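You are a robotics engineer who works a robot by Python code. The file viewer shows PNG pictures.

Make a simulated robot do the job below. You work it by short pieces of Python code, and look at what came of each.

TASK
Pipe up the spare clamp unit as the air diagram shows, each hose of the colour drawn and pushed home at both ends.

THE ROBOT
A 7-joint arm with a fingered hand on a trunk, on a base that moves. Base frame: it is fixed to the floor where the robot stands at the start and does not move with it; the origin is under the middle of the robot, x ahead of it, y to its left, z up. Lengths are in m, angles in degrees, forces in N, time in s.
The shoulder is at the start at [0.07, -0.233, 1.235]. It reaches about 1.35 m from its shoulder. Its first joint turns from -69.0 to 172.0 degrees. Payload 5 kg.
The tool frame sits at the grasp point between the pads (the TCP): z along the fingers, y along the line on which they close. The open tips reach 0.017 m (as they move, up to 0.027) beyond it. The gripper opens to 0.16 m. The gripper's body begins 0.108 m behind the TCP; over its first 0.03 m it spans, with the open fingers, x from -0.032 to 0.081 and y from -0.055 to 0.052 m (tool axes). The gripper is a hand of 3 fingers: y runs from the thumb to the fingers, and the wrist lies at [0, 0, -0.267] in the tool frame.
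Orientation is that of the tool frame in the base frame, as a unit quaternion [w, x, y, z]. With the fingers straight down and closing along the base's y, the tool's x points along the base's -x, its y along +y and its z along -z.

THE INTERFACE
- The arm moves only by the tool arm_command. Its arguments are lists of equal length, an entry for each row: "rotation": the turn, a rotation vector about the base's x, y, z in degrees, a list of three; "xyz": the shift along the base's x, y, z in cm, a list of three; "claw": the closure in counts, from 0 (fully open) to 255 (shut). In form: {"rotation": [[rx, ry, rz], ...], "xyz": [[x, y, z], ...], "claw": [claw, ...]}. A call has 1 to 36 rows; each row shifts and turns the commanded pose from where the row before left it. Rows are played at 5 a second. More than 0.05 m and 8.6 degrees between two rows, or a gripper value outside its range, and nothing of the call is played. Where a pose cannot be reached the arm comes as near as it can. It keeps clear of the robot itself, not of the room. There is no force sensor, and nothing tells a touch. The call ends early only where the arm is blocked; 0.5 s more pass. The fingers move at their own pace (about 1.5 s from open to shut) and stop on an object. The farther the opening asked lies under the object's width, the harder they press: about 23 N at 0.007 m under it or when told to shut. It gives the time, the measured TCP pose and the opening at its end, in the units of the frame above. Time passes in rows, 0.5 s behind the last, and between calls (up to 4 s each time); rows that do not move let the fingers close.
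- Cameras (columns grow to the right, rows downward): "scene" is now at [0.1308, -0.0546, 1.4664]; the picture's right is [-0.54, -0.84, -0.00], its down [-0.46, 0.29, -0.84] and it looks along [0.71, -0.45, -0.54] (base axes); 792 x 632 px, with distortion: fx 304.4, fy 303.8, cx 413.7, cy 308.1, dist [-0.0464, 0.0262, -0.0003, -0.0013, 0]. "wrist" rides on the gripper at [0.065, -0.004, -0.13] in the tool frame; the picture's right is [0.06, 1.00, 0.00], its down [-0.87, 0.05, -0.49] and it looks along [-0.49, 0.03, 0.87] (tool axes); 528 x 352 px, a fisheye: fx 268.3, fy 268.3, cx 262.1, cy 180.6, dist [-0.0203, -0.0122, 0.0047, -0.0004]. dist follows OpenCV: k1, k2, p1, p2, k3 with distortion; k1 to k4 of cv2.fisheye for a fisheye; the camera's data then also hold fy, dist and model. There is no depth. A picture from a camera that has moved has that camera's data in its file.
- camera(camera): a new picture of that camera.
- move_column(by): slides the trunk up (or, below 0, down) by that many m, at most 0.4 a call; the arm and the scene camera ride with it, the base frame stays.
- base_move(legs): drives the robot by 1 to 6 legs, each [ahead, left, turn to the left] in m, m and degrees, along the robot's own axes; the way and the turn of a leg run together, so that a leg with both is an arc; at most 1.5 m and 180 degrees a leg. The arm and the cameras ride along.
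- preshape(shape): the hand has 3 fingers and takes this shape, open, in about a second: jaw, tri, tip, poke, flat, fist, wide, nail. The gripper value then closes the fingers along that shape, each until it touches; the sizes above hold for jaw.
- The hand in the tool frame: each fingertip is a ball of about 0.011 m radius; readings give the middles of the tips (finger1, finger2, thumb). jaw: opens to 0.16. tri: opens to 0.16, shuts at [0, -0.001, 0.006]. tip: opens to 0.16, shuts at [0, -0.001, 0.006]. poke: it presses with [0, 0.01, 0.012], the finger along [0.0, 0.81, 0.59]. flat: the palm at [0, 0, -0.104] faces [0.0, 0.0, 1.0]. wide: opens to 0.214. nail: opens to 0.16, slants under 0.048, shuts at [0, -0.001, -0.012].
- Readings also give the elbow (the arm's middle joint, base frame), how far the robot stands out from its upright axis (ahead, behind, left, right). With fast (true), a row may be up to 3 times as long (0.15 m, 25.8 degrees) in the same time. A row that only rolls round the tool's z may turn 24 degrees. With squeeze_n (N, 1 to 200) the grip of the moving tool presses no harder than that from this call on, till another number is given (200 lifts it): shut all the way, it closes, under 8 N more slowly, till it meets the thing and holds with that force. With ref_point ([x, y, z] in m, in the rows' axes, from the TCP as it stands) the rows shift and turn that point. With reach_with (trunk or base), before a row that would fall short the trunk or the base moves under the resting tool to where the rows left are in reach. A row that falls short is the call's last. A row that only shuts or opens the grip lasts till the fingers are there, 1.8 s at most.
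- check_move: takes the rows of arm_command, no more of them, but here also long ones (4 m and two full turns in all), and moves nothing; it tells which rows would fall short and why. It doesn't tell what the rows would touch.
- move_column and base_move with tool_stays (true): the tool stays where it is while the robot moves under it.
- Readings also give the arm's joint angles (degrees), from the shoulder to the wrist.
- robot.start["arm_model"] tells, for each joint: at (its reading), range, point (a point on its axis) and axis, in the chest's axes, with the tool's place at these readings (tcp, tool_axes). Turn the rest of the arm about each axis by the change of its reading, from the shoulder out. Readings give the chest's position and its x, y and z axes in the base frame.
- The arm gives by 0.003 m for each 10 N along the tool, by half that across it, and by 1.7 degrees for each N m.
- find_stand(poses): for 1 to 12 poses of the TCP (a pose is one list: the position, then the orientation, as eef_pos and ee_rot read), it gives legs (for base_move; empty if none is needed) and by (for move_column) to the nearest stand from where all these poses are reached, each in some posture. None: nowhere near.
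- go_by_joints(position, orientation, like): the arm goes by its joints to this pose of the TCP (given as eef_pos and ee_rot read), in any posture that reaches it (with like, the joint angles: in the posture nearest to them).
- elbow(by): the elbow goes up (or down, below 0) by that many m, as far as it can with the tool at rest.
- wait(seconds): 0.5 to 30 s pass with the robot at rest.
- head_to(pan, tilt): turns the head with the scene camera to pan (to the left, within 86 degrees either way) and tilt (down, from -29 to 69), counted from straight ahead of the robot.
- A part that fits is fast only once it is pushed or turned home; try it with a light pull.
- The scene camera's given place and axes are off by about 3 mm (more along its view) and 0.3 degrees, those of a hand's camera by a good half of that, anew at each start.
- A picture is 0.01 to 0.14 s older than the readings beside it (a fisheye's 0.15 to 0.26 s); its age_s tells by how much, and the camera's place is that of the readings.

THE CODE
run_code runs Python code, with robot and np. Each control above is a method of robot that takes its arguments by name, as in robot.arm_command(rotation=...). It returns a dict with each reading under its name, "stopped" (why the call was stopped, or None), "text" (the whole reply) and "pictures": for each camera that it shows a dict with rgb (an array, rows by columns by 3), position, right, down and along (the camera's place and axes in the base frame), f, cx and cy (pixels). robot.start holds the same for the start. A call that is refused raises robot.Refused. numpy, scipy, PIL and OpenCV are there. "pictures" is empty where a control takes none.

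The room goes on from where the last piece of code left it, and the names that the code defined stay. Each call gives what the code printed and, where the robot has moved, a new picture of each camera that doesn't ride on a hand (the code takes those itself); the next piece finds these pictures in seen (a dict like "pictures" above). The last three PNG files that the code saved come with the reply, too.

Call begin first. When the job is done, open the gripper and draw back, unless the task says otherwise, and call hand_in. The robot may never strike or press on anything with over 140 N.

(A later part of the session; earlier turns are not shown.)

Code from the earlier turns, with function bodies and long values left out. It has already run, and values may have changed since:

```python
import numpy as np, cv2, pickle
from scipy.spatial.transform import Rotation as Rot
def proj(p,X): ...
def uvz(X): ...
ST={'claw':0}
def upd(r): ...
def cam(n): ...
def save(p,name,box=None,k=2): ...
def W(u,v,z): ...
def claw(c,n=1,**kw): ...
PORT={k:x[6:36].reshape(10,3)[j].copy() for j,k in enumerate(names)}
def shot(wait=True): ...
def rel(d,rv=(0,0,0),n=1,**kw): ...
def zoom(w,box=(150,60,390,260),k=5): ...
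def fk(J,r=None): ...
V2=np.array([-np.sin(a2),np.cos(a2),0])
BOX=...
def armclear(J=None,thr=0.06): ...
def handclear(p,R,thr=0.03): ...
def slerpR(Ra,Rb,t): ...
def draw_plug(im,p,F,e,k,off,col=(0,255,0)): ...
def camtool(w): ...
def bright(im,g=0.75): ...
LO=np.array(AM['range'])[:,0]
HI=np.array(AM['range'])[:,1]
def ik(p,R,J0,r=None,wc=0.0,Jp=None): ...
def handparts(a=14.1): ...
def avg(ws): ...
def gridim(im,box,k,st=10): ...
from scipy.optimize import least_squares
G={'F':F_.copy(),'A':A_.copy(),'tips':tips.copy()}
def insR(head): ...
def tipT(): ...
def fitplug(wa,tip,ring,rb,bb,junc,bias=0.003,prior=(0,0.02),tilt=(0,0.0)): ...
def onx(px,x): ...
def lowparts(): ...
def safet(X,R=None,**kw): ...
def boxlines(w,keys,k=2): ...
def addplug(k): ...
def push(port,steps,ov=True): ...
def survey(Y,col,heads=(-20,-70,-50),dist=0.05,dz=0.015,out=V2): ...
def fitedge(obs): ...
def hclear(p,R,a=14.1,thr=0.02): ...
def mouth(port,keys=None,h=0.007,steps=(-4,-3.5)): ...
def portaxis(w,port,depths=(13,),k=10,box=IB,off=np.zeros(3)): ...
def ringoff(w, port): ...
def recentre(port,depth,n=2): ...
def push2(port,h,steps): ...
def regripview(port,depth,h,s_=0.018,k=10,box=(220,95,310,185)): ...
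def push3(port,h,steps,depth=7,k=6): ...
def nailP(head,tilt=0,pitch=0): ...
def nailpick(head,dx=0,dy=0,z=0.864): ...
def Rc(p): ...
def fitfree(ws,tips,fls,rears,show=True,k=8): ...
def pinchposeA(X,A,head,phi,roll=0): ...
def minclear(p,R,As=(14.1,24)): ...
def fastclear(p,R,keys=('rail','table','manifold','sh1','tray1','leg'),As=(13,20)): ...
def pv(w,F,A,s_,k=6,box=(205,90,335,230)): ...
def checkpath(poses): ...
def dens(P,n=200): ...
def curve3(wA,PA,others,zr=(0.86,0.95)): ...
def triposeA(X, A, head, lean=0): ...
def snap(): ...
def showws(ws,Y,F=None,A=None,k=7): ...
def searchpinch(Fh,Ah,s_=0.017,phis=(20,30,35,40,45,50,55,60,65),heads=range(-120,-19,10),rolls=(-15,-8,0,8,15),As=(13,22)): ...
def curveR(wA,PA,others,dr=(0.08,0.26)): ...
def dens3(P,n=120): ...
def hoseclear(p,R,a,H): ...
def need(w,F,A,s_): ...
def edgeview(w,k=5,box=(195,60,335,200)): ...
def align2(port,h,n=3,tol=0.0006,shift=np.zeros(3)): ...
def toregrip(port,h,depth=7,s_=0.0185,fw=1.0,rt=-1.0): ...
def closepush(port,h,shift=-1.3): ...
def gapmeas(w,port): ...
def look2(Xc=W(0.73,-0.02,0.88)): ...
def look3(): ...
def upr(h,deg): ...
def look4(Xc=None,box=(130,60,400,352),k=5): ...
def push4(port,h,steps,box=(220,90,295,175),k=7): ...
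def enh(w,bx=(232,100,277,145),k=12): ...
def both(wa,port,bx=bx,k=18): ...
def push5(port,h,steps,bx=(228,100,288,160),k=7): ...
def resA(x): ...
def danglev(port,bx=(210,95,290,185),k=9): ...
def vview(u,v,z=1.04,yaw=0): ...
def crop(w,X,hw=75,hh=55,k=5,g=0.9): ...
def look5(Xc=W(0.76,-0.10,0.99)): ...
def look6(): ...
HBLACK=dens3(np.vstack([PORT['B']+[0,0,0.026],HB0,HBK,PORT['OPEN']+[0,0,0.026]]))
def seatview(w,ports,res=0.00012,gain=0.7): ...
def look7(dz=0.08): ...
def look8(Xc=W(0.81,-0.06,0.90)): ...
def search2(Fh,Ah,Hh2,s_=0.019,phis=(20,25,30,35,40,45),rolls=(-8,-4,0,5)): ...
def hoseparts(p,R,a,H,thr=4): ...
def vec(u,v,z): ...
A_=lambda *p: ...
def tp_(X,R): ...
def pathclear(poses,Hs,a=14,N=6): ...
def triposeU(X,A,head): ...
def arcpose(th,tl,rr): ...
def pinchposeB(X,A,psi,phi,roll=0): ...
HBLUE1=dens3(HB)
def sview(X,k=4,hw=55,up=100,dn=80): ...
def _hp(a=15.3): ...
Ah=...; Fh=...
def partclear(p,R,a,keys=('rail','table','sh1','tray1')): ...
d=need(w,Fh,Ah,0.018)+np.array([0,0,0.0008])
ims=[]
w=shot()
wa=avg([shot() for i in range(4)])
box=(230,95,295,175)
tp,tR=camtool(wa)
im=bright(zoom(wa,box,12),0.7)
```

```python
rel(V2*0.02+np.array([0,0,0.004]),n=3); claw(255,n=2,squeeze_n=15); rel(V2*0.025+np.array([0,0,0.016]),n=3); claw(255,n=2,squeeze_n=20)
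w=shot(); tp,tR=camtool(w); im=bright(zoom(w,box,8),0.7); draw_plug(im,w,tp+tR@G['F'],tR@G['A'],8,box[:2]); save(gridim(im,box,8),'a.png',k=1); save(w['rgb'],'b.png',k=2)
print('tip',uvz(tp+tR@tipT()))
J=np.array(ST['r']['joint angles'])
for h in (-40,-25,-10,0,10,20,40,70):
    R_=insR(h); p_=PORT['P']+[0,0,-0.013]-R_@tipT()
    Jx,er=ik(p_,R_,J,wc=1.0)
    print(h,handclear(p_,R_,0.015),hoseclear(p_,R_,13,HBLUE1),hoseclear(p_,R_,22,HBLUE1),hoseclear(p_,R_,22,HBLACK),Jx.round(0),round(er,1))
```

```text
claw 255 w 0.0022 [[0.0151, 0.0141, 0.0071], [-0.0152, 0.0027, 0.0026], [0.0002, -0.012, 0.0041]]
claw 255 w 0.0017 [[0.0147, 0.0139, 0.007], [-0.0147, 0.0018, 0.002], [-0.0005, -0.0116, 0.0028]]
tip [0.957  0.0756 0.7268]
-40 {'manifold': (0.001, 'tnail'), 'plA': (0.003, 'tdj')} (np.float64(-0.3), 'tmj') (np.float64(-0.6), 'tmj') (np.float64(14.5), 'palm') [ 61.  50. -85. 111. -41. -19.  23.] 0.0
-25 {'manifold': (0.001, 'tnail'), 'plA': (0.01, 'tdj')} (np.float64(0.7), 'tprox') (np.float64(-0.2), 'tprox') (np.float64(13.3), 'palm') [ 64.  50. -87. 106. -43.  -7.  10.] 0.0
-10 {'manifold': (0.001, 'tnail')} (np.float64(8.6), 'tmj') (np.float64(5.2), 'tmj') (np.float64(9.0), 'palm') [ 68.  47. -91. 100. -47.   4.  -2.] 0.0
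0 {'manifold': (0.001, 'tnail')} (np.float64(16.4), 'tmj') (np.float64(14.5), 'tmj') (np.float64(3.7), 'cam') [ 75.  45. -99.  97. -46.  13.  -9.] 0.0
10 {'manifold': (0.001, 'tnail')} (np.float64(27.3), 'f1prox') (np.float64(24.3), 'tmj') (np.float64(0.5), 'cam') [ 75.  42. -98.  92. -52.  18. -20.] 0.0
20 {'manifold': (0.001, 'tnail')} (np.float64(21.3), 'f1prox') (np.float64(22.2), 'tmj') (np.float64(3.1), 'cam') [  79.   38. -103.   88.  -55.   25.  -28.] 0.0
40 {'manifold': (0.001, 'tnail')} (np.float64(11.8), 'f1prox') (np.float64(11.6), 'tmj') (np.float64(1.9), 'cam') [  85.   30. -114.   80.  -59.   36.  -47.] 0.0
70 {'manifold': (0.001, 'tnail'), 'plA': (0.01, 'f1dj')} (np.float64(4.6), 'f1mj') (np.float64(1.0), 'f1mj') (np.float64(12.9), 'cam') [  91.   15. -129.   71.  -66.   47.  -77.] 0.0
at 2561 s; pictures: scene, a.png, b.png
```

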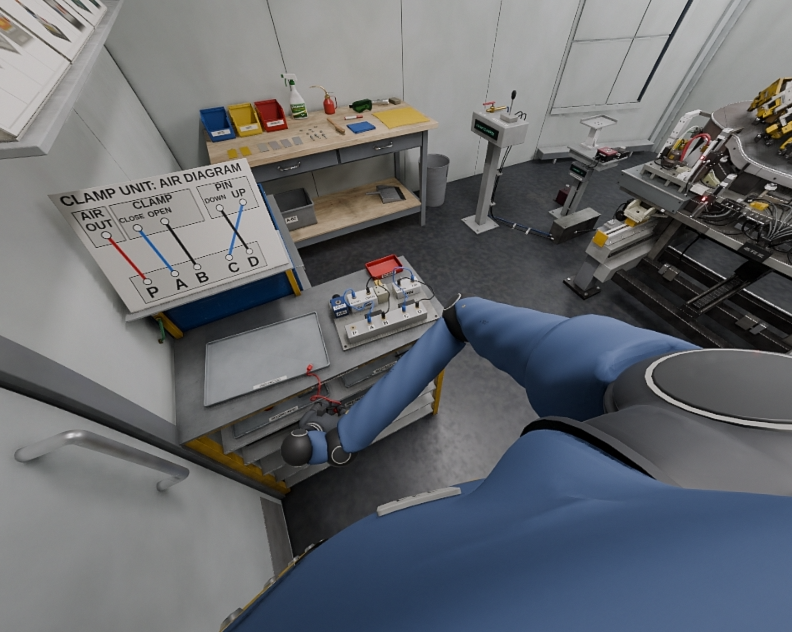

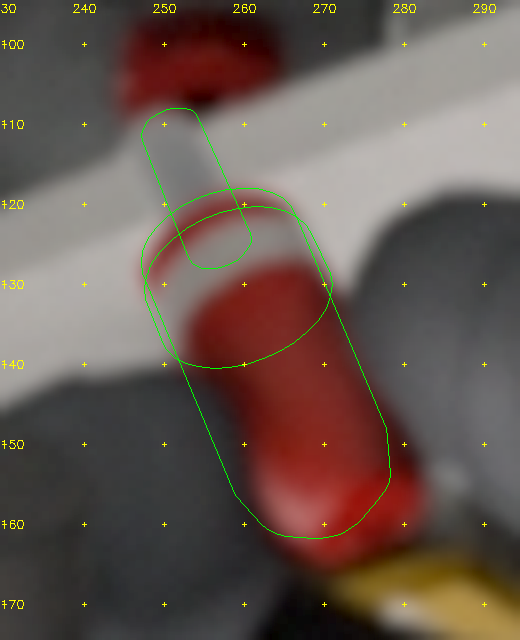

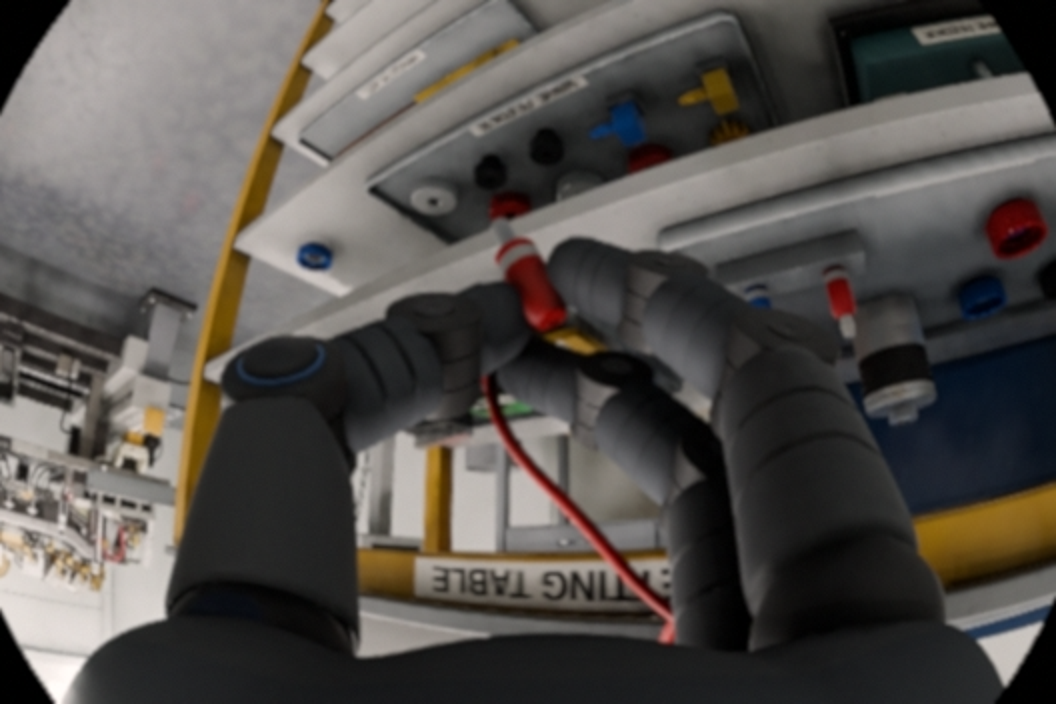

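```python
print(BOX['manifold'][1:],BOX['air'][1:],BOX['clamp'][1:])
for h in (-10,0):
    R_=insR(h); p_=PORT['P']+[0,0,-0.013]-R_@tipT()
    for a in (13,15):
        for nm,v in handparts(a).items():
            X=p_+v@R_.T; i=X[:,2].argmin()
            if X[i,2]<0.92: print(h,a,nm,uvz(X[i]).round(4))
```

```text
([0.588, -0.117, 0.86], [0.862, -0.063, 0.908]) ([0.835, -0.24, 0.86], [0.878, -0.186, 0.917]) ([0.665, -0.243, 0.86], [0.826, -0.183, 0.917])
-10 13 f1tip [ 0.8398 -0.0842  0.9154]
-10 13 f1nail [ 0.8428 -0.0831  0.912 ]
-10 13 ttip [ 0.8353 -0.1139  0.9138]
-10 13 tnail [ 0.8374 -0.115   0.9092]
-10 15 f1tip [ 0.8408 -0.0826  0.9161]
-10 15 f1nail [ 0.8438 -0.0816  0.9126]
-10 15 ttip [ 0.8343 -0.1154  0.9131]
-10 15 tnail [ 0.8363 -0.1166  0.9085]
0 13 f1tip [ 0.8374 -0.0842  0.9154]
0 13 f1nail [ 0.8401 -0.0826  0.912 ]
0 13 ttip [ 0.8381 -0.1141  0.9138]
0 13 tnail [ 0.8403 -0.1149  0.9092]
0 15 f1tip [ 0.8381 -0.0824  0.9161]
0 15 f1nail [ 0.8409 -0.0809  0.9126]
0 15 ttip [ 0.8374 -0.1159  0.9131]
0 15 tnail [ 0.8396 -0.1167  0.9085]
at 2561 s; pictures: none, as the robot has not moved
```

```python
claw(255,n=2,squeeze_n=26)
R1_=insR(-85); X1=W(0.95,0.085,0.83); X2=W(0.94,0.08,0.93)
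print(checkpath([(X1-R1_@tipT(),R1_),(X2-insR(-70)@tipT(),insR(-70))]))
safet(X1,R1_,step=0.015,astep=4)
safet(X2,insR(-70),step=0.015,astep=4)
w=shot(); tp,tR=camtool(w); im=bright(zoom(w,box,8),0.7); draw_plug(im,w,tp+tR@G['F'],tR@G['A'],8,box[:2]); save(gridim(im,box,8),'a.png',k=1); save(w['rgb'],'b.png',k=2)
```

```text
claw 255 w 0.0016 [[0.0147, 0.0139, 0.007], [-0.0148, 0.0007, 0.0031], [-0.0005, -0.0116, 0.0028]]
every row is in reach
at [ 0.9101 -0.2698  0.8671] err mm [ 0.5 -0.  -1. ] deg 0.2 w 0.0017 J [31.9, 31.2, -91.8, 124.0, 55.6, -84.6, -27.3]
at [ 0.9013 -0.2738  0.9675] err mm [ 2.5 -1.7 -0.6] deg 0.4 w 0.0016 J [4.3, 19.9, -50.1, 133.7, 46.7, -88.4, -71.0]
at 2566 s; pictures: scene, a.png, b.png
```

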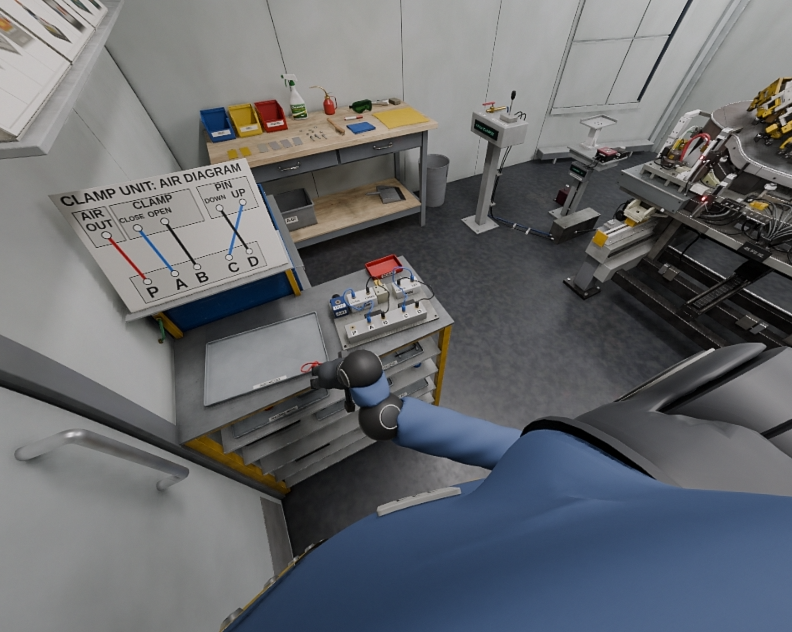

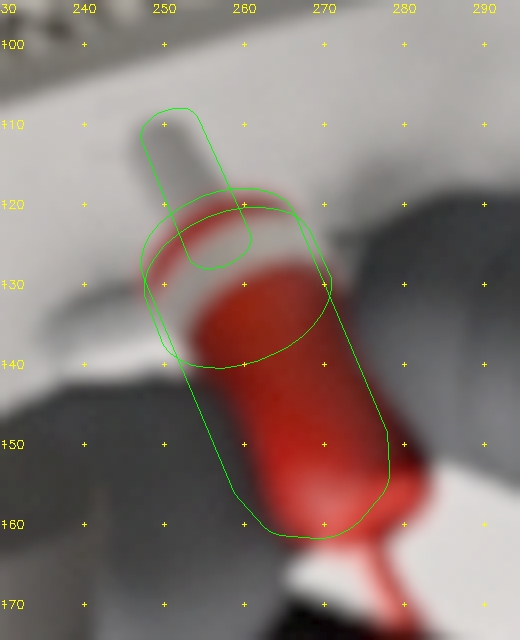

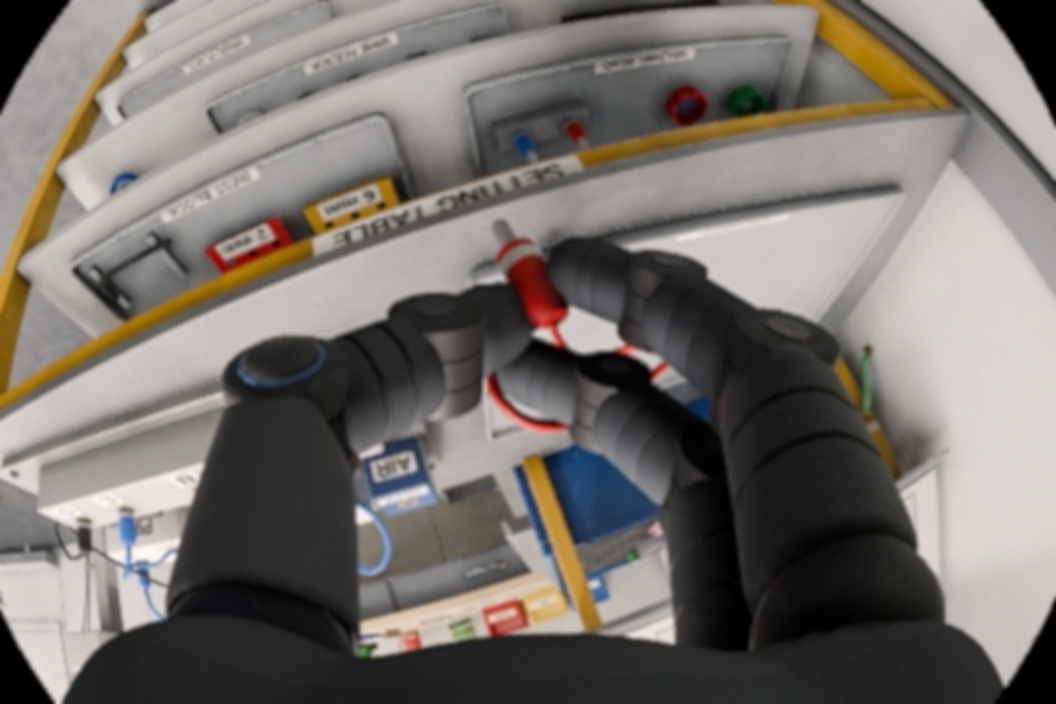

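```python
r=upd(robot.elbow(by=0.3)); print(r['joint angles'],r['elbow'],armclear(thr=0.1))
r=upd(robot.move_column(by=-0.12,tool_stays=True)); print(r['joint angles'],r['elbow'],armclear(thr=0.1),ST['p'])
s=cam('scene'); q=proj(s,W(0.95,-0.03,0.88)).astype(int); bx=(q[0]-50,q[1]-40,q[0]+50,q[1]+40); save(gridim(bright(zoom(s,bx,9),0.8),bx,9),'a.png',k=1)
w=shot(); save(w['rgb'],'b.png',k=2)
```

```text
[23.1, 26.8, -74.2, 132.8, 82.9, -90.7, -82.5] [0.5633, 0.145, 1.017] {}
[41.3, 31.3, -81.9, 141.7, 64.9, -105.1, -53.1] [0.4863, 0.0475, 1.0011] {} [ 0.9016 -0.2717  0.9674]
at 2571 s; pictures: scene, a.png, b.png
```

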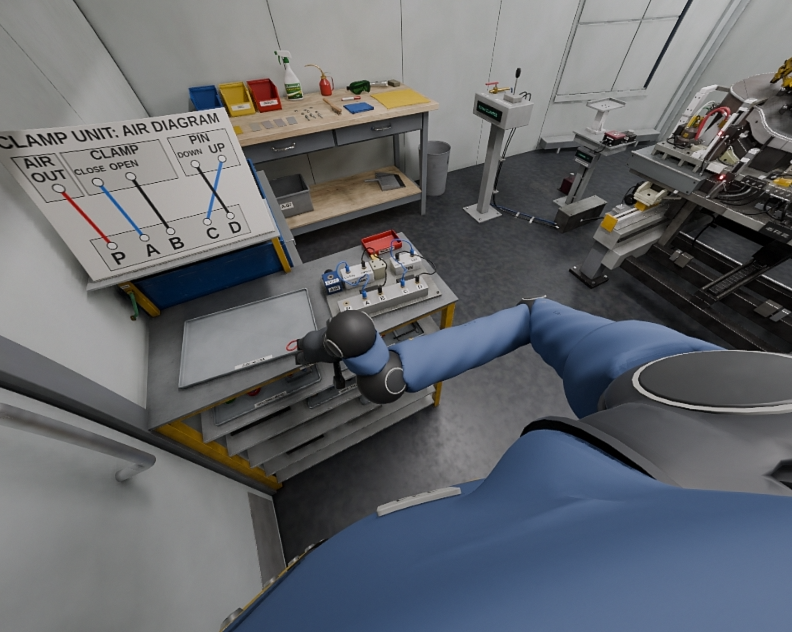

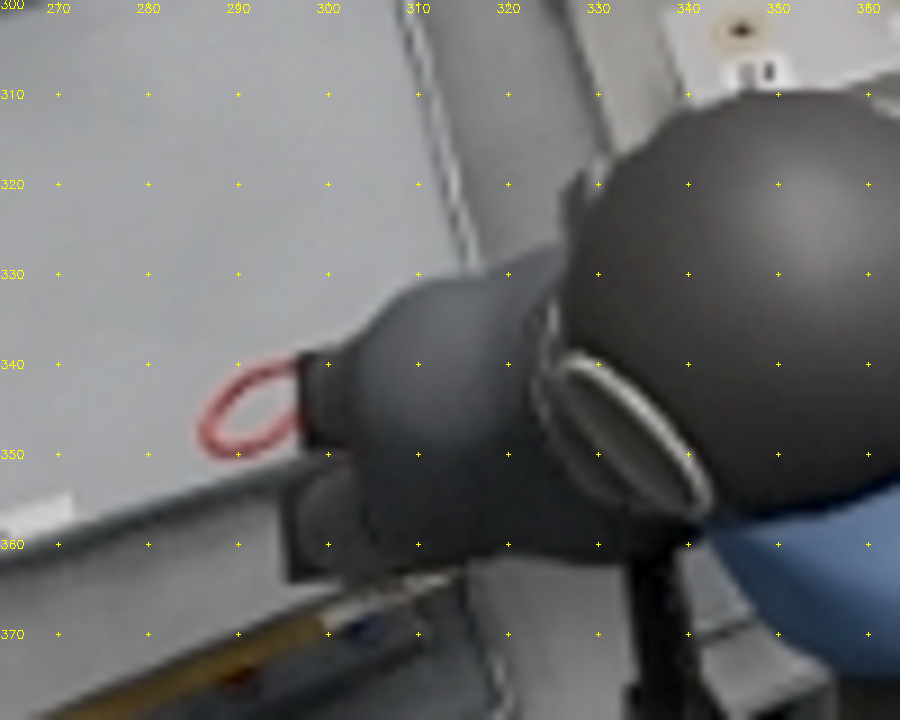

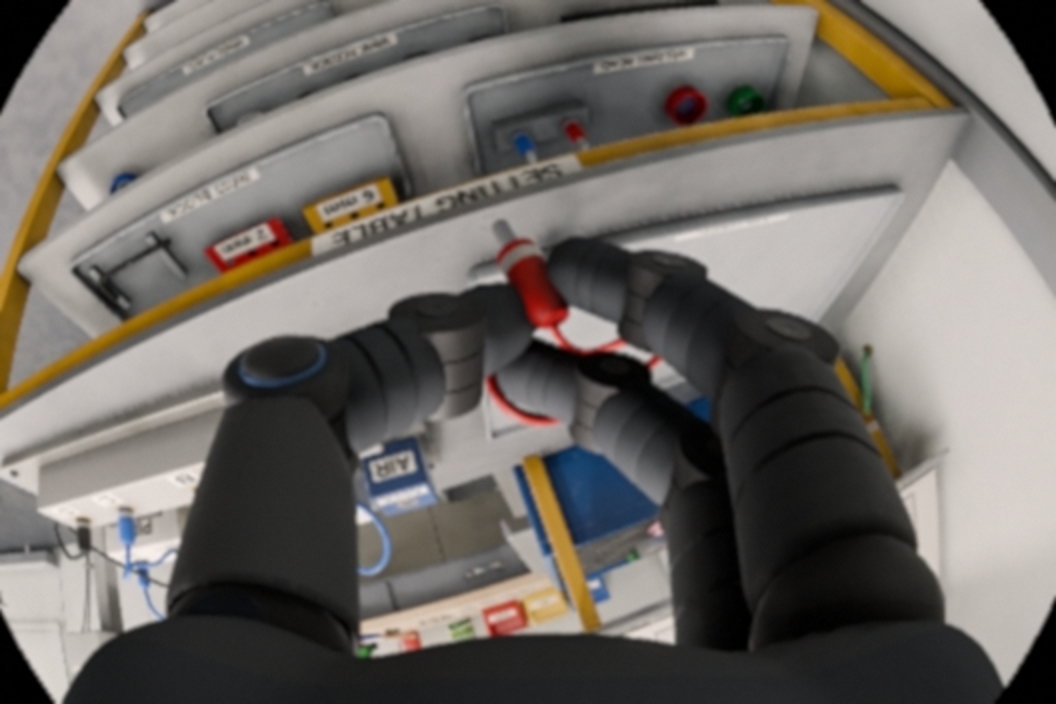

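```python
H=-6
wp=[(W(0.90,0.03,0.965),-45),(W(0.86,-0.05,0.975),-15),(PORT['P']+[0,0,0.05],H),(PORT['P']+[0,0,0.02],H)]
poses=[(X-insR(h)@tipT(),insR(h)) for X,h in wp]
print(checkpath(poses)); print(pathclear(poses,[HBLUE1,HBLACK]))
for (X,h) in wp[:3]: safet(X,insR(h),step=0.015,astep=5)
r=upd(robot.elbow(by=0.3)); print(r['joint angles'],r['elbow'],armclear(thr=0.1))
wa=avg([shot() for i in range(4)]); box=(230,95,295,175); tp,tR=camtool(wa); im=bright(zoom(wa,box,12),0.7); save(gridim(im,box,12),'a.png',k=1); save(wa['rgb'].astype(np.uint8),'b.png',k=2)
```

```text
would fall short: row 3, 4, 5, 6, 7, 8, 9, 10 (row 3: joint 6 at its end (1 is at the shoulder); short by 0.007 m and 2.0 degrees; another posture of the arm reaches the last pose; with reach_with the robot looks for a place from which the rows are in reach)
[(99,), (np.float64(46.9), 'tmj'), (np.float64(40.5), 'tmj'), (np.float64(25.0), 'palm')]
at [ 0.8629 -0.2948  0.993 ] err mm [ 18.3  11.2 -10.1] deg 7.9 w 0.0011 J [9.3, 5.2, -28.0, 139.2, 41.0, -115.0, -100.2]
at [ 0.8623 -0.2957  0.9921] err mm [ 81.7  71.4 -21. ] deg 37.2 w 0.0011 J [5.1, -4.8, -19.1, 139.1, 27.5, -115.0, -101.2]
at [ 0.8639 -0.2956  0.9923] err mm [120.2 108.3  -3.7] deg 46.2 w 0.0011 J [5.1, -4.8, -19.2, 139.1, 27.4, -115.0, -101.1]
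[5.1, -4.8, -19.1, 139.1, 27.5, -115.0, -101.2] [0.872, 0.1674, 0.8151] {}
at 2577 s; pictures: scene, a.png, b.png
```

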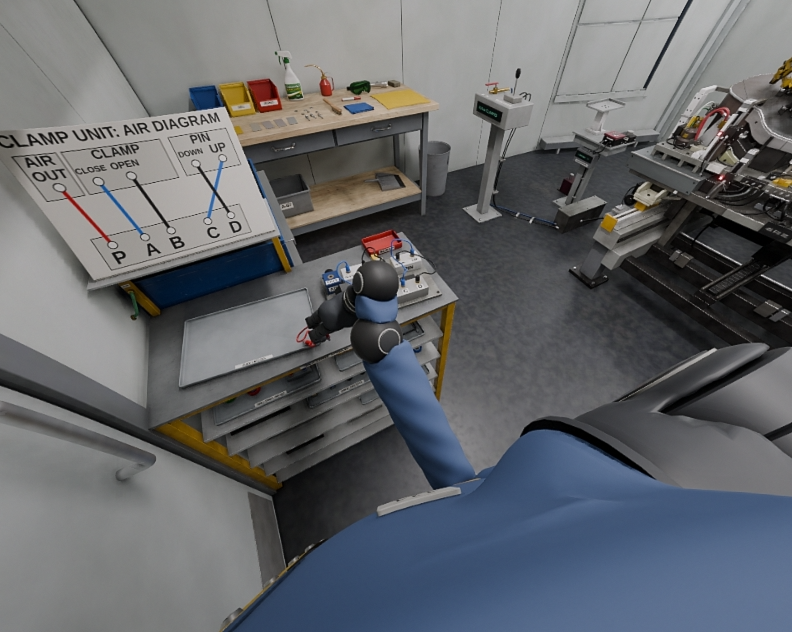

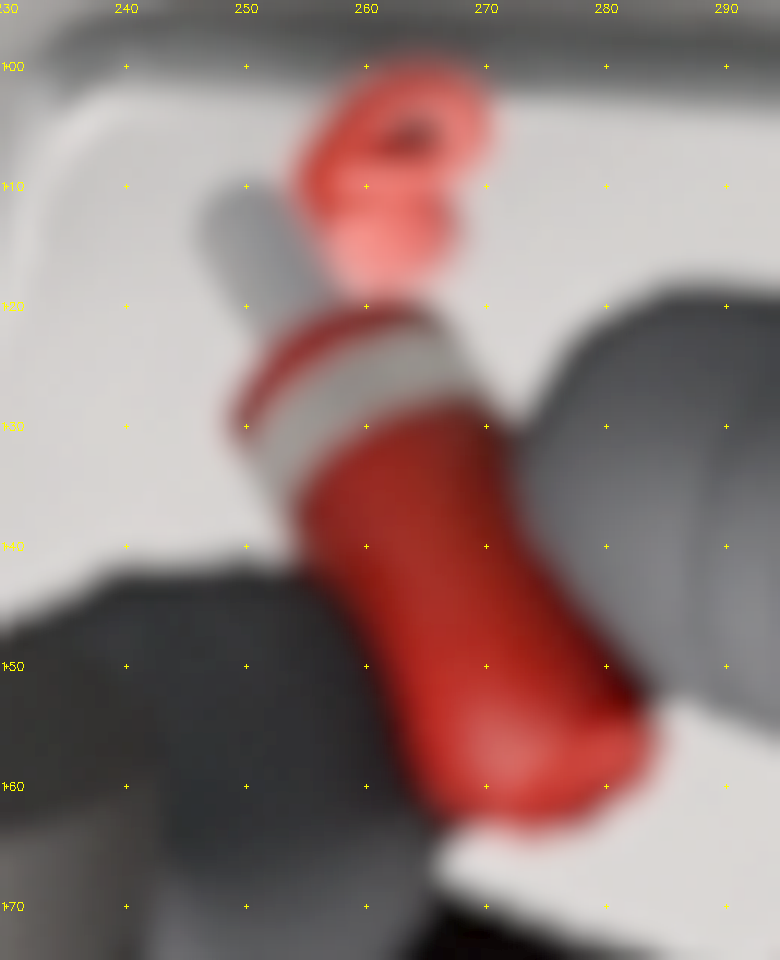

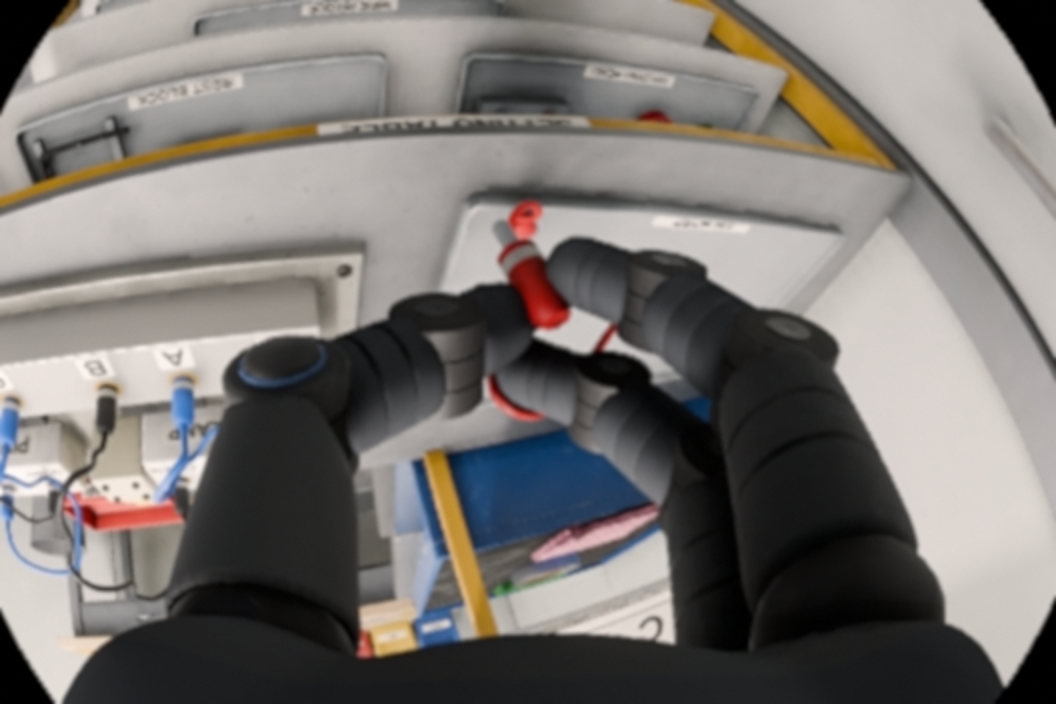

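```python
print(LO,HI)
def swivel(p,R,J0,dz=0,steps=40,dJ=4):
    # follow the self-motion both ways, ignoring limits; report elbow and joints
    res=[]
    def F(J):
        P_,t_,R_=fk(J); return np.r_[(t_+[0,0,dz]-p)*1000,np.degrees(Rot.from_matrix(R_@R.T).as_rotvec())*3]
    def Jac(J): 
        f0=F(J); return np.stack([(F(J+np.eye(7)[i]*0.05)-f0)/0.05 for i in range(7)],1)
    J=np.array(J0,float)
    for i in range(30): J=J-np.clip(np.linalg.pinv(Jac(J))@F(J),-8,8)
    nv=np.linalg.svd(Jac(J))[2][-1]
    for sg in (1,-1):
        Jk=J.copy(); d=nv*sg; o=[]
        for i in range(steps):
            v=np.linalg.svd(Jac(Jk))[2][-1]; v*=np.sign(v@d); d=v; Jk=Jk+v*dJ
            for k in range(2): Jk=Jk-np.linalg.pinv(Jac(Jk))@F(Jk)
            o.append(Jk.copy())
        res.append(o)
    return res[1][::-1]+[J]+res[0]
for dz in (0,0.12):
    print('dz',dz)
    for Jk in swivel(ST['p'],ST['R'],ST['r']['joint angles'],dz,steps=40,dJ=6)[::4]:
        P_,_,_=fk(Jk); print(Jk.round(0),(P_[3]+[0,0,dz]).round(2),'ok' if ((Jk>=LO)&(Jk<=HI)).all() else 'LIM')
```

```text
[ -66.  -23. -147.    2.  -84. -115. -172.] [170. 147. 147. 144.  84. 115. 172.]
dz 0
[  87.  -64.  129.  138.  -94. -118.  -94.] [ 1.21 -0.16  1.33] LIM
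[  74.  -67.  111.  138.  -86. -118.  -94.] [ 1.24 -0.13  1.29] LIM
[  59.  -68.   94.  138.  -78. -117.  -94.] [ 1.25 -0.1   1.24] LIM
[  45.  -68.   76.  138.  -71. -117.  -94.] [ 1.26 -0.08  1.2 ] LIM
[  31.  -66.   58.  139.  -63. -116.  -95.] [ 1.26 -0.05  1.15] LIM
[  18.  -61.   41.  139.  -53. -116.  -95.] [ 1.26 -0.01  1.1 ] LIM
[   8.  -53.   25.  139.  -40. -115.  -96.] [1.23 0.04 1.03] LIM
[   3.  -42.   12.  139.  -25. -115.  -98.] [1.18 0.08 0.95] LIM
[   1.  -30.    1.  139.   -7. -115.  -99.] [1.1  0.13 0.88] LIM
[   2.  -17.   -9.  139.   10. -115. -101.] [0.99 0.16 0.84] ok
[   5.   -5.  -18.  139.   28. -115. -102.] [0.88 0.17 0.82] ok
[  10.    7.  -29.  139.   46. -115. -104.] [0.76 0.16 0.82] LIM
[  18.   17.  -40.  139.   62. -116. -105.] [0.65 0.14 0.86] LIM
[  27.   25.  -53.  138.   78. -117. -106.] [0.56 0.1  0.92] LIM
[  38.   31.  -67.  138.   93. -118. -106.] [0.5  0.05 0.99] LIM
[  50.   33.  -82.  138.  107. -119. -106.] [0.45 0.01 1.06] LIM
[  63.   34.  -97.  138.  120. -120. -106.] [ 0.44 -0.04  1.15] LIM
[  76.   31. -113.  137.  133. -121. -105.] [ 0.44 -0.09  1.23] LIM
[  87.   25. -127.  137.  147. -122. -104.] [ 0.47 -0.15  1.32] LIM
[  97.   16. -141.  137.  162. -123. -102.] [ 0.53 -0.2   1.41] LIM
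[ 104.    5. -153.  137.  177. -123. -100.] [ 0.63 -0.24  1.48] LIM
dz 0.12
[  89.    9. -149.  127.  179. -121. -112.] [ 0.59 -0.23  1.45] LIM
[  81.   19. -135.  128.  166. -121. -118.] [ 0.51 -0.17  1.38] LIM
[  70.   27. -119.  128.  154. -119. -123.] [ 0.47 -0.11  1.3 ] LIM
[  58.   30. -103.  128.  142. -117. -127.] [ 0.46 -0.04  1.22] LIM
[  45.   31.  -87.  129.  131. -115. -130.] [0.48 0.02 1.14] LIM
[  33.   29.  -71.  129.  119. -112. -132.] [0.52 0.08 1.07] LIM
[  21.   24.  -57.  130.  105. -109. -133.] [0.59 0.14 1.01] LIM
[  11.   16.  -44.  130.   89. -106. -133.] [0.68 0.19 0.96] LIM
[   4.    7.  -32.  131.   72. -104. -130.] [0.78 0.22 0.93] ok
[  -2.   -2.  -23.  132.   54. -102. -126.] [0.88 0.24 0.93] ok
[  -6.  -12.  -14.  132.   35. -101. -122.] [0.97 0.24 0.94] ok
[  -8.  -22.   -5.  132.   16. -100. -116.] [1.06 0.23 0.97] ok
[  -8.  -32.    4.  132.   -3. -100. -110.] [1.14 0.19 1.01] LIM
[  -6.  -41.   15.  132.  -22. -100. -105.] [1.19 0.15 1.06] LIM
[  -1.  -50.   27.  132.  -39. -101. -100.] [1.23 0.09 1.11] LIM
[   8.  -56.   42.  132.  -54. -102.  -96.] [1.25 0.04 1.16] LIM
[  20.  -61.   58.  131.  -66. -103.  -94.] [ 1.25 -0.01  1.21] LIM
[  33.  -63.   75.  131.  -76. -104.  -92.] [ 1.25 -0.05  1.25] LIM
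[  46.  -64.   92.  131.  -85. -106.  -91.] [ 1.23 -0.09  1.29] LIM
[  60.  -62.  110.  130.  -94. -107.  -90.] [ 1.21 -0.13  1.33] LIM
[  73.  -59.  127.  130. -104. -109.  -90.] [ 1.18 -0.17  1.38] LIM
at 2577 s; pictures: none, as the robot has not moved
```

```python
Jc=np.array(ST['r']['joint angles']); pc=ST['p'].copy(); Rcur=ST['R'].copy()
Rt=insR(-35); pt=W(0.89,0.02,0.97)-Rt@tipT()
Jt,er=ik(pt,Rt,np.array([70,45,-95,115,-40,-20,10.]),wc=1.0); print(Jt.round(0),er,fk(Jt)[0][3])
N=12
def resid(x):
    Js=np.vstack([Jc,x.reshape(N-1,7),Jt]); r=[(np.diff(Js,axis=0)*0.5).ravel()]
    for i in range(1,N):
        P_,t_,R_=fk(Js[i]); t=i/N
        r.append((t_-(pc+(pt-pc)*t+np.array([0,0,0.02*np.sin(np.pi*t)])))*600); r.append(np.degrees(Rot.from_matrix(R_@slerpR(Rcur,Rt,t).T).as_rotvec())*0.25)
    return np.concatenate(r)
x0=np.linspace(Jc,Jt,N+1)[1:-1].ravel()
so=least_squares(resid,np.clip(x0,np.tile(LO+3,N-1)+.01,np.tile(HI-3,N-1)-.01),bounds=(np.tile(LO+3,N-1),np.tile(HI-3,N-1)),max_nfev=40)
JS=np.vstack([Jc,so.x.reshape(N-1,7),Jt])
for i,Jk in enumerate(JS):
    P_,t_,R_=fk(Jk); print(Jk.round(0),uvz(t_).round(3),'z ax',uvz(R_[:,2]).round(2),'dev %.0f'%np.degrees(Rot.from_matrix(R_@Rcur.T).magnitude()),P_[3].round(2),armclear(Jk,0.08),handclear(t_,R_,0.04))
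```

```text
[ 82.  52. -90. 133. -53. -18.  47.] 0.0037212676252280545 [0.3268 0.0631 1.3178]
[   5.   -5.  -19.  139.   28. -115. -101.] [0.915 0.043 0.995] z ax [ 0.41 -0.42 -0.81] dev 0 [0.87 0.17 0.82] {} {}
[   7.    2.  -25.  140.   22. -112.  -88.] [0.91  0.039 0.999] z ax [ 0.31 -0.48 -0.82] dev 7 [0.81 0.17 0.82] {} {}
[  11.    9.  -31.  140.   17. -111.  -74.] [0.908 0.037 1.005] z ax [ 0.22 -0.53 -0.82] dev 13 [0.74 0.16 0.83] {} {}
[  15.   16.  -38.  141.   11. -110.  -59.] [0.907 0.035 1.01 ] z ax [ 0.14 -0.59 -0.79] dev 19 [0.67 0.15 0.85] {} {}
[  20.   22.  -46.  141.    4. -108.  -43.] [0.906 0.029 1.012] z ax [ 0.08 -0.67 -0.74] dev 25 [0.6  0.14 0.88] {} {}
[ 25.  32. -53. 141.  -5. -95. -27.] [0.909 0.014 1.007] z ax [ 0.13 -0.77 -0.63] dev 29 [0.52 0.15 0.93] {} {}
[ 30.  50. -58. 141. -14. -58. -10.] [0.908 0.011 1.008] z ax [ 0.49 -0.74 -0.47] dev 32 [0.39 0.21 1.05] {} {}
[ 39.  57. -62. 141. -22. -44.   4.] [0.9   0.023 1.018] z ax [ 0.61 -0.63 -0.48] dev 30 [0.35 0.22 1.12] {} {}
[ 48.  59. -68. 140. -30. -38.  16.] [0.897 0.024 1.02 ] z ax [ 0.63 -0.56 -0.54] dev 27 [0.33 0.19 1.17] {} {}
[ 57.  59. -73. 139. -37. -33.  25.] [0.895 0.021 1.018] z ax [ 0.63 -0.48 -0.6 ] dev 24 [0.32 0.17 1.21] {} {}
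[ 66.  57. -79. 137. -43. -27.  34.] [0.893 0.019 1.015] z ax [ 0.62 -0.41 -0.67] dev 21 [0.32 0.13 1.24] {} {}
[ 74.  55. -84. 135. -49. -23.  41.] [0.891 0.017 1.012] z ax [ 0.58 -0.34 -0.74] dev 18 [0.32 0.1  1.28] {} {}
[ 82.  52. -90. 133. -53. -18.  47.] [0.889 0.015 1.008] z ax [ 0.52 -0.27 -0.81] dev 17 [0.33 0.06 1.32] {} {}
at 2577 s; pictures: none, as the robot has not moved
```

```python
def R2q(R):
    q=Rot.from_matrix(R).as_quat(); return [float(q[3]),float(q[0]),float(q[1]),float(q[2])]
def gojoint(Jk):
    P_,t_,R_=fk(Jk); r=upd(robot.go_by_joints(position=[float(x) for x in t_],orientation=R2q(R_),like=[float(x) for x in Jk]))
    dJ=np.abs(np.array(r['joint angles'])-Jk).max(); print(r['joint angles'],'dJ %.1f'%dJ,uvz(ST['p']).round(3),r['fingertips'],r['trunk travel left (down, up)'],r['time']); return dJ
for i in (2,4,5,6,8,10,12):
    if gojoint(JS[i])>15: print('off plan'); break
w=shot(); save(w['rgb'],'b.png',k=2)
```

```text
[25.0, 23.9, -52.0, 140.6, 43.1, -112.0, -73.7] dJ 26.2 [0.908 0.038 1.006] [[0.0147, 0.0139, 0.007], [-0.0148, 0.0017, 0.0013], [-0.0006, -0.0092, 0.0031]] [-0.76, 0.18] 2579.8
off plan
at 2580 s; pictures: scene, b.png
```

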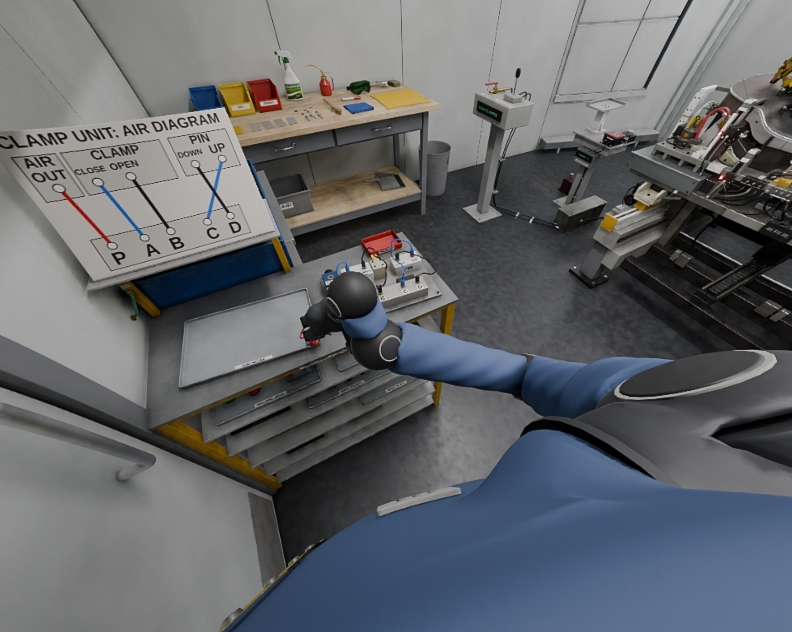

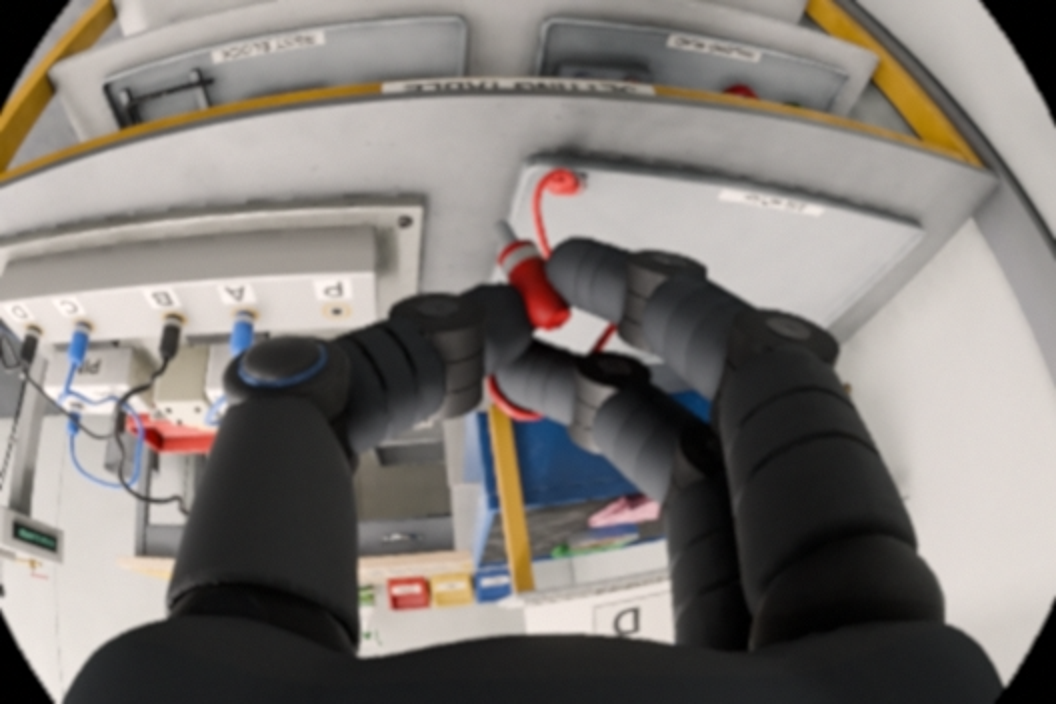

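```python
def planj(Jt,pt,Rt,N=8,lift=0.01):
    Jc=np.array(ST['r']['joint angles']); pc=ST['p'].copy(); Rcur=ST['R'].copy()
    def resid(x):
        Js=np.vstack([Jc,x.reshape(N-1,7),Jt]); r=[(np.diff(Js,axis=0)*0.5).ravel()]
        for i in range(1,N):
            P_,t_,R_=fk(Js[i]); t=i/N
            r.append((t_-(pc+(pt-pc)*t+np.array([0,0,lift*np.sin(np.pi*t)])))*900); r.append(np.degrees(Rot.from_matrix(R_@slerpR(Rcur,Rt,t).T).as_rotvec())*0.25)
        return np.concatenate(r)
    x0=np.linspace(Jc,Jt,N+1)[1:-1].ravel()
    so=least_squares(resid,np.clip(x0,np.tile(LO+5,N-1)+.01,np.tile(HI-5,N-1)-.01),bounds=(np.tile(LO+5,N-1),np.tile(HI-5,N-1)),max_nfev=40)
    JS=np.vstack([Jc,so.x.reshape(N-1,7),Jt])
    for i,Jk in enumerate(JS):
        P_,t_,R_=fk(Jk); print(i,Jk.round(0),uvz(t_).round(3),'z ax',uvz(R_[:,2]).round(2),'dev %.0f'%np.degrees(Rot.from_matrix(R_@Rcur.T).magnitude()),P_[3].round(2),armclear(Jk,0.08),handclear(t_,R_,0.04))
    return JS
JS=planj(Jt,pt,Rt,N=8)
print(gojoint(JS[2]))
w=shot(); save(w['rgb'],'b.png',k=2)
```

```text
0 [  25.   24.  -52.  141.   43. -112.  -74.] [0.912 0.039 1.008] z ax [ 0.22 -0.53 -0.82] dev 0 [0.57 0.11 0.91] {} {}
1 [  30.   27.  -58.  139.   31. -110.  -57.] [0.911 0.023 1.002] z ax [ 0.1 -0.6 -0.8] dev 8 [0.54 0.09 0.94] {} {}
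2 [  36.   30.  -65.  139.   19. -110.  -39.] [0.908 0.02  1.005] z ax [ 0.01 -0.67 -0.74] dev 16 [0.5  0.07 0.97] {} {}
3 [  42.   32.  -73.  139.    5. -110.  -21.] [0.905 0.017 1.008] z ax [-0.05 -0.75 -0.66] dev 23 [0.48 0.04 1.01] {} {}
4 [ 48.  60. -77. 139. -11. -39.  -3.] [0.903 0.016 1.01 ] z ax [ 0.65 -0.61 -0.45] dev 37 [0.33 0.2  1.17] {} {}
5 [ 57.  61. -80. 139. -23. -34.  13.] [0.896 0.023 1.016] z ax [ 0.67 -0.52 -0.53] dev 35 [0.31 0.19 1.21] {} {}
6 [ 66.  59. -83. 137. -34. -29.  26.] [0.894 0.02  1.014] z ax [ 0.65 -0.44 -0.62] dev 32 [0.31 0.15 1.25] {} {}
7 [ 74.  56. -87. 135. -44. -23.  37.] [0.891 0.017 1.012] z ax [ 0.6  -0.35 -0.72] dev 29 [0.31 0.11 1.28] {} {}
8 [ 82.  52. -90. 133. -53. -18.  47.] [0.888 0.013 1.009] z ax [ 0.52 -0.27 -0.81] dev 26 [0.32 0.06 1.32] {} {}
[43.9, 31.7, -74.9, 139.1, 27.6, -111.1, -39.4] dJ 9.9 [0.909 0.02  1.005] [[0.0147, 0.0139, 0.007], [-0.0148, 0.0017, 0.0013], [-0.0006, -0.0092, 0.0031]] [-0.76, 0.18] 2582.4
9.871070830651647
at 2583 s; pictures: scene, b.png
```

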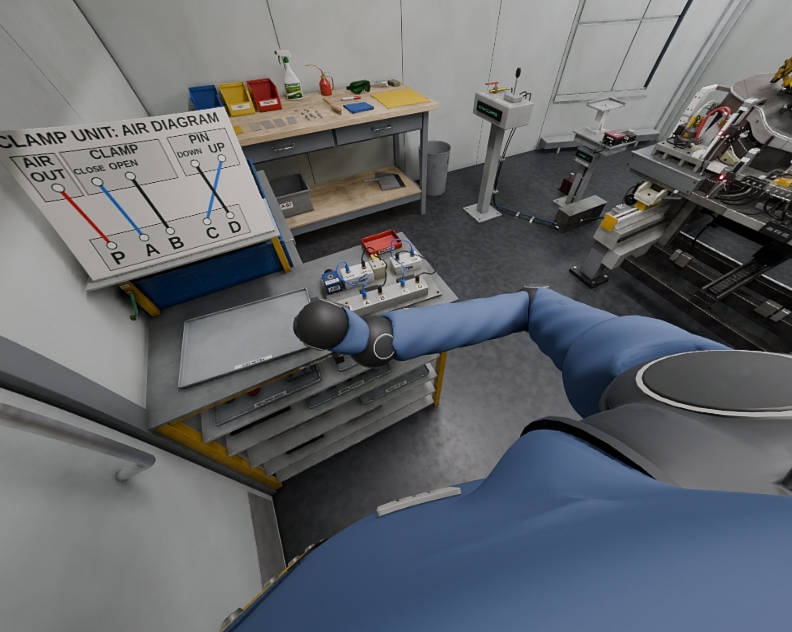

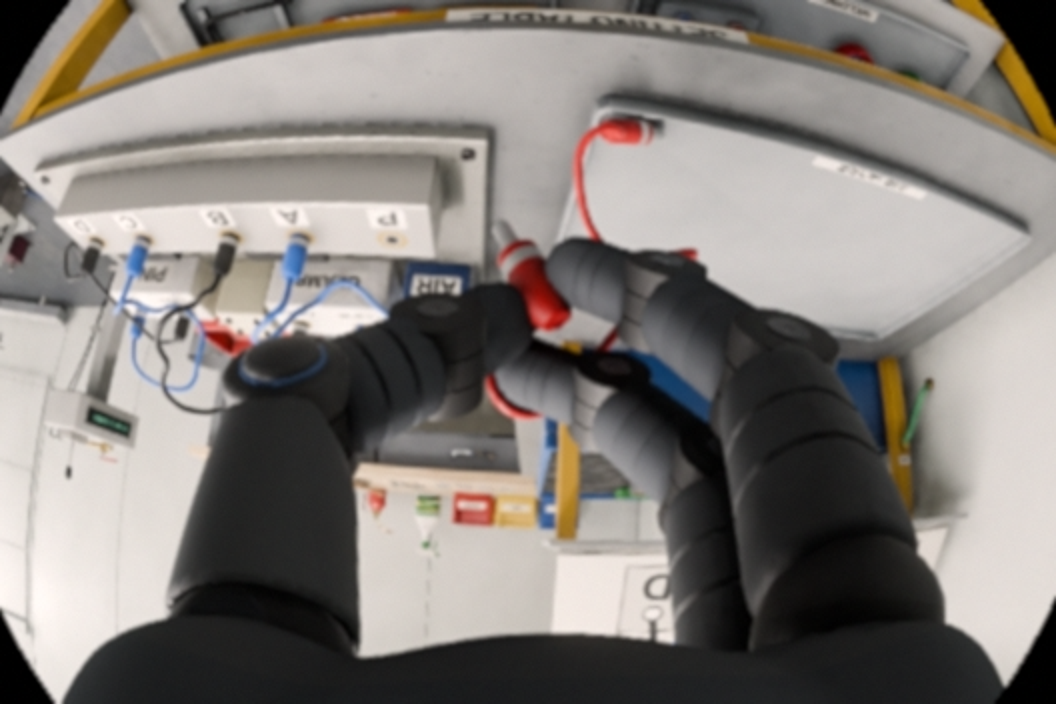

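```python
r=upd(robot.move_column(by=0.13,tool_stays=True)); print(r['joint angles'],r['elbow'],armclear(thr=0.1),uvz(ST['p']))
Jt,er=ik(pt,Rt,np.array([60,50,-80,125,-30,-25,20.]),wc=1.0); print(Jt.round(0),er,fk(Jt)[0][3])
JS=planj(Jt,pt,Rt,N=10)
```

```text
[41.9, 35.7, -85.3, 131.7, 23.0, -96.6, -27.1] [0.4563, 0.0685, 1.1471] {} [0.9085 0.0196 1.0052]
[ 61.  51. -83. 126. -49. -26.  32.] 0.0015597821738775207 [0.3418 0.0936 1.3188]
0 [ 42.  36. -85. 132.  23. -97. -27.] [0.911 0.024 1.008] z ax [ 0.01 -0.67 -0.74] dev 0 [0.46 0.07 1.15] {} {}
1 [ 42.  39. -86. 132.  15. -91. -20.] [0.907 0.019 1.009] z ax [ 0.07 -0.71 -0.7 ] dev 5 [0.43 0.09 1.16] {} {}
2 [ 43.  42. -86. 133.   8. -85. -13.] [0.905 0.019 1.012] z ax [ 0.14 -0.72 -0.67] dev 9 [0.42 0.1  1.18] {} {}
3 [ 45.  45. -86. 134.   0. -78.  -6.] [0.903 0.018 1.014] z ax [ 0.21 -0.73 -0.65] dev 13 [0.4  0.11 1.2 ] {} {}
4 [ 46.  47. -86. 134.  -8. -71.   1.] [0.901 0.018 1.016] z ax [ 0.29 -0.71 -0.65] dev 18 [0.38 0.12 1.22] {} {}
5 [ 49.  50. -85. 134. -15. -64.   7.] [0.899 0.017 1.017] z ax [ 0.36 -0.67 -0.65] dev 21 [0.36 0.13 1.24] {} {}
6 [ 51.  51. -85. 134. -23. -56.  14.] [0.897 0.017 1.016] z ax [ 0.42 -0.61 -0.67] dev 25 [0.35 0.13 1.26] {} {}
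7 [ 54.  52. -84. 132. -30. -48.  19.] [0.895 0.016 1.015] z ax [ 0.47 -0.54 -0.7 ] dev 29 [0.35 0.13 1.28] {} {}
8 [ 56.  52. -84. 131. -37. -41.  24.] [0.893 0.016 1.013] z ax [ 0.5  -0.46 -0.73] dev 32 [0.34 0.12 1.3 ] {} {}
9 [ 59.  52. -83. 129. -43. -34.  28.] [0.891 0.015 1.011] z ax [ 0.51 -0.37 -0.77] dev 36 [0.34 0.11 1.31] {} {}
10 [ 61.  51. -83. 126. -49. -26.  32.] [0.889 0.015 1.008] z ax [ 0.52 -0.27 -0.81] dev 39 [0.34 0.09 1.32] {} {}
at 2586 s; pictures: scene
```

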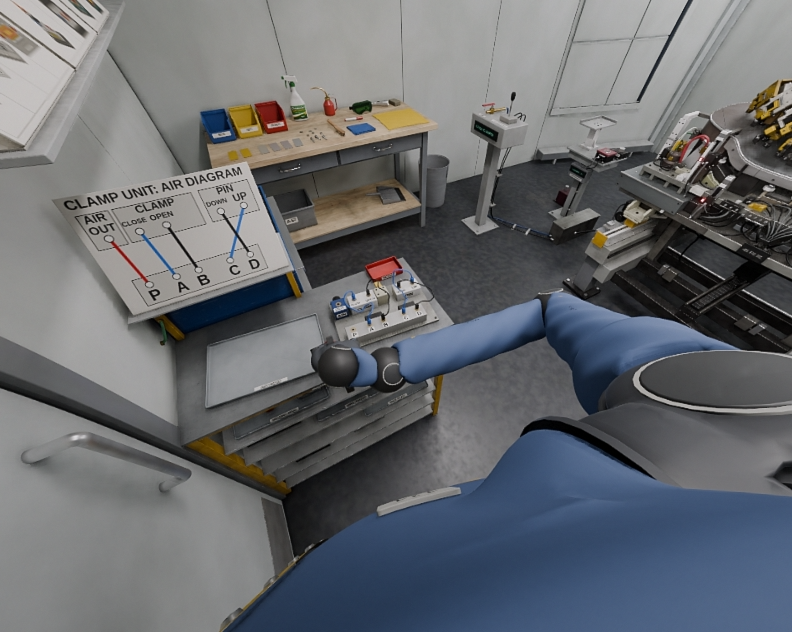

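```python
for i in (4,7,10):
    if gojoint(JS[i])>20: print('off plan'); break
w=shot(); save(w['rgb'],'b.png',k=2)
poses=[(X-insR(h)@tipT(),insR(h)) for X,h in wp[1:]]
print(checkpath(poses)); print(pathclear(poses,[HBLUE1,HBLACK]))
```

```text
[44.1, 46.7, -83.0, 134.8, -8.6, -72.0, -0.2] dJ 2.7 [0.9   0.017 1.017] [[0.0147, 0.0139, 0.007], [-0.0148, 0.0017, 0.0013], [-0.0006, -0.0092, 0.0031]] [-0.89, 0.05] 2590.5
[51.5, 51.6, -81.4, 132.8, -32.0, -49.5, 19.0] dJ 2.9 [0.895 0.015 1.015] [[0.0147, 0.0139, 0.007], [-0.0148, 0.0017, 0.0013], [-0.0006, -0.0092, 0.0031]] [-0.89, 0.05] 2592.1
[59.7, 50.4, -80.6, 127.0, -50.4, -27.6, 32.2] dJ 2.0 [0.889 0.015 1.011] [[0.0147, 0.0139, 0.007], [-0.0148, 0.0017, 0.0013], [-0.0006, -0.0092, 0.0031]] [-0.89, 0.05] 2593.7
every row is in reach
[(np.float64(46.9), 'tmj'), (np.float64(40.5), 'tmj'), (np.float64(25.0), 'palm')]
at 2594 s; pictures: scene, b.png
```

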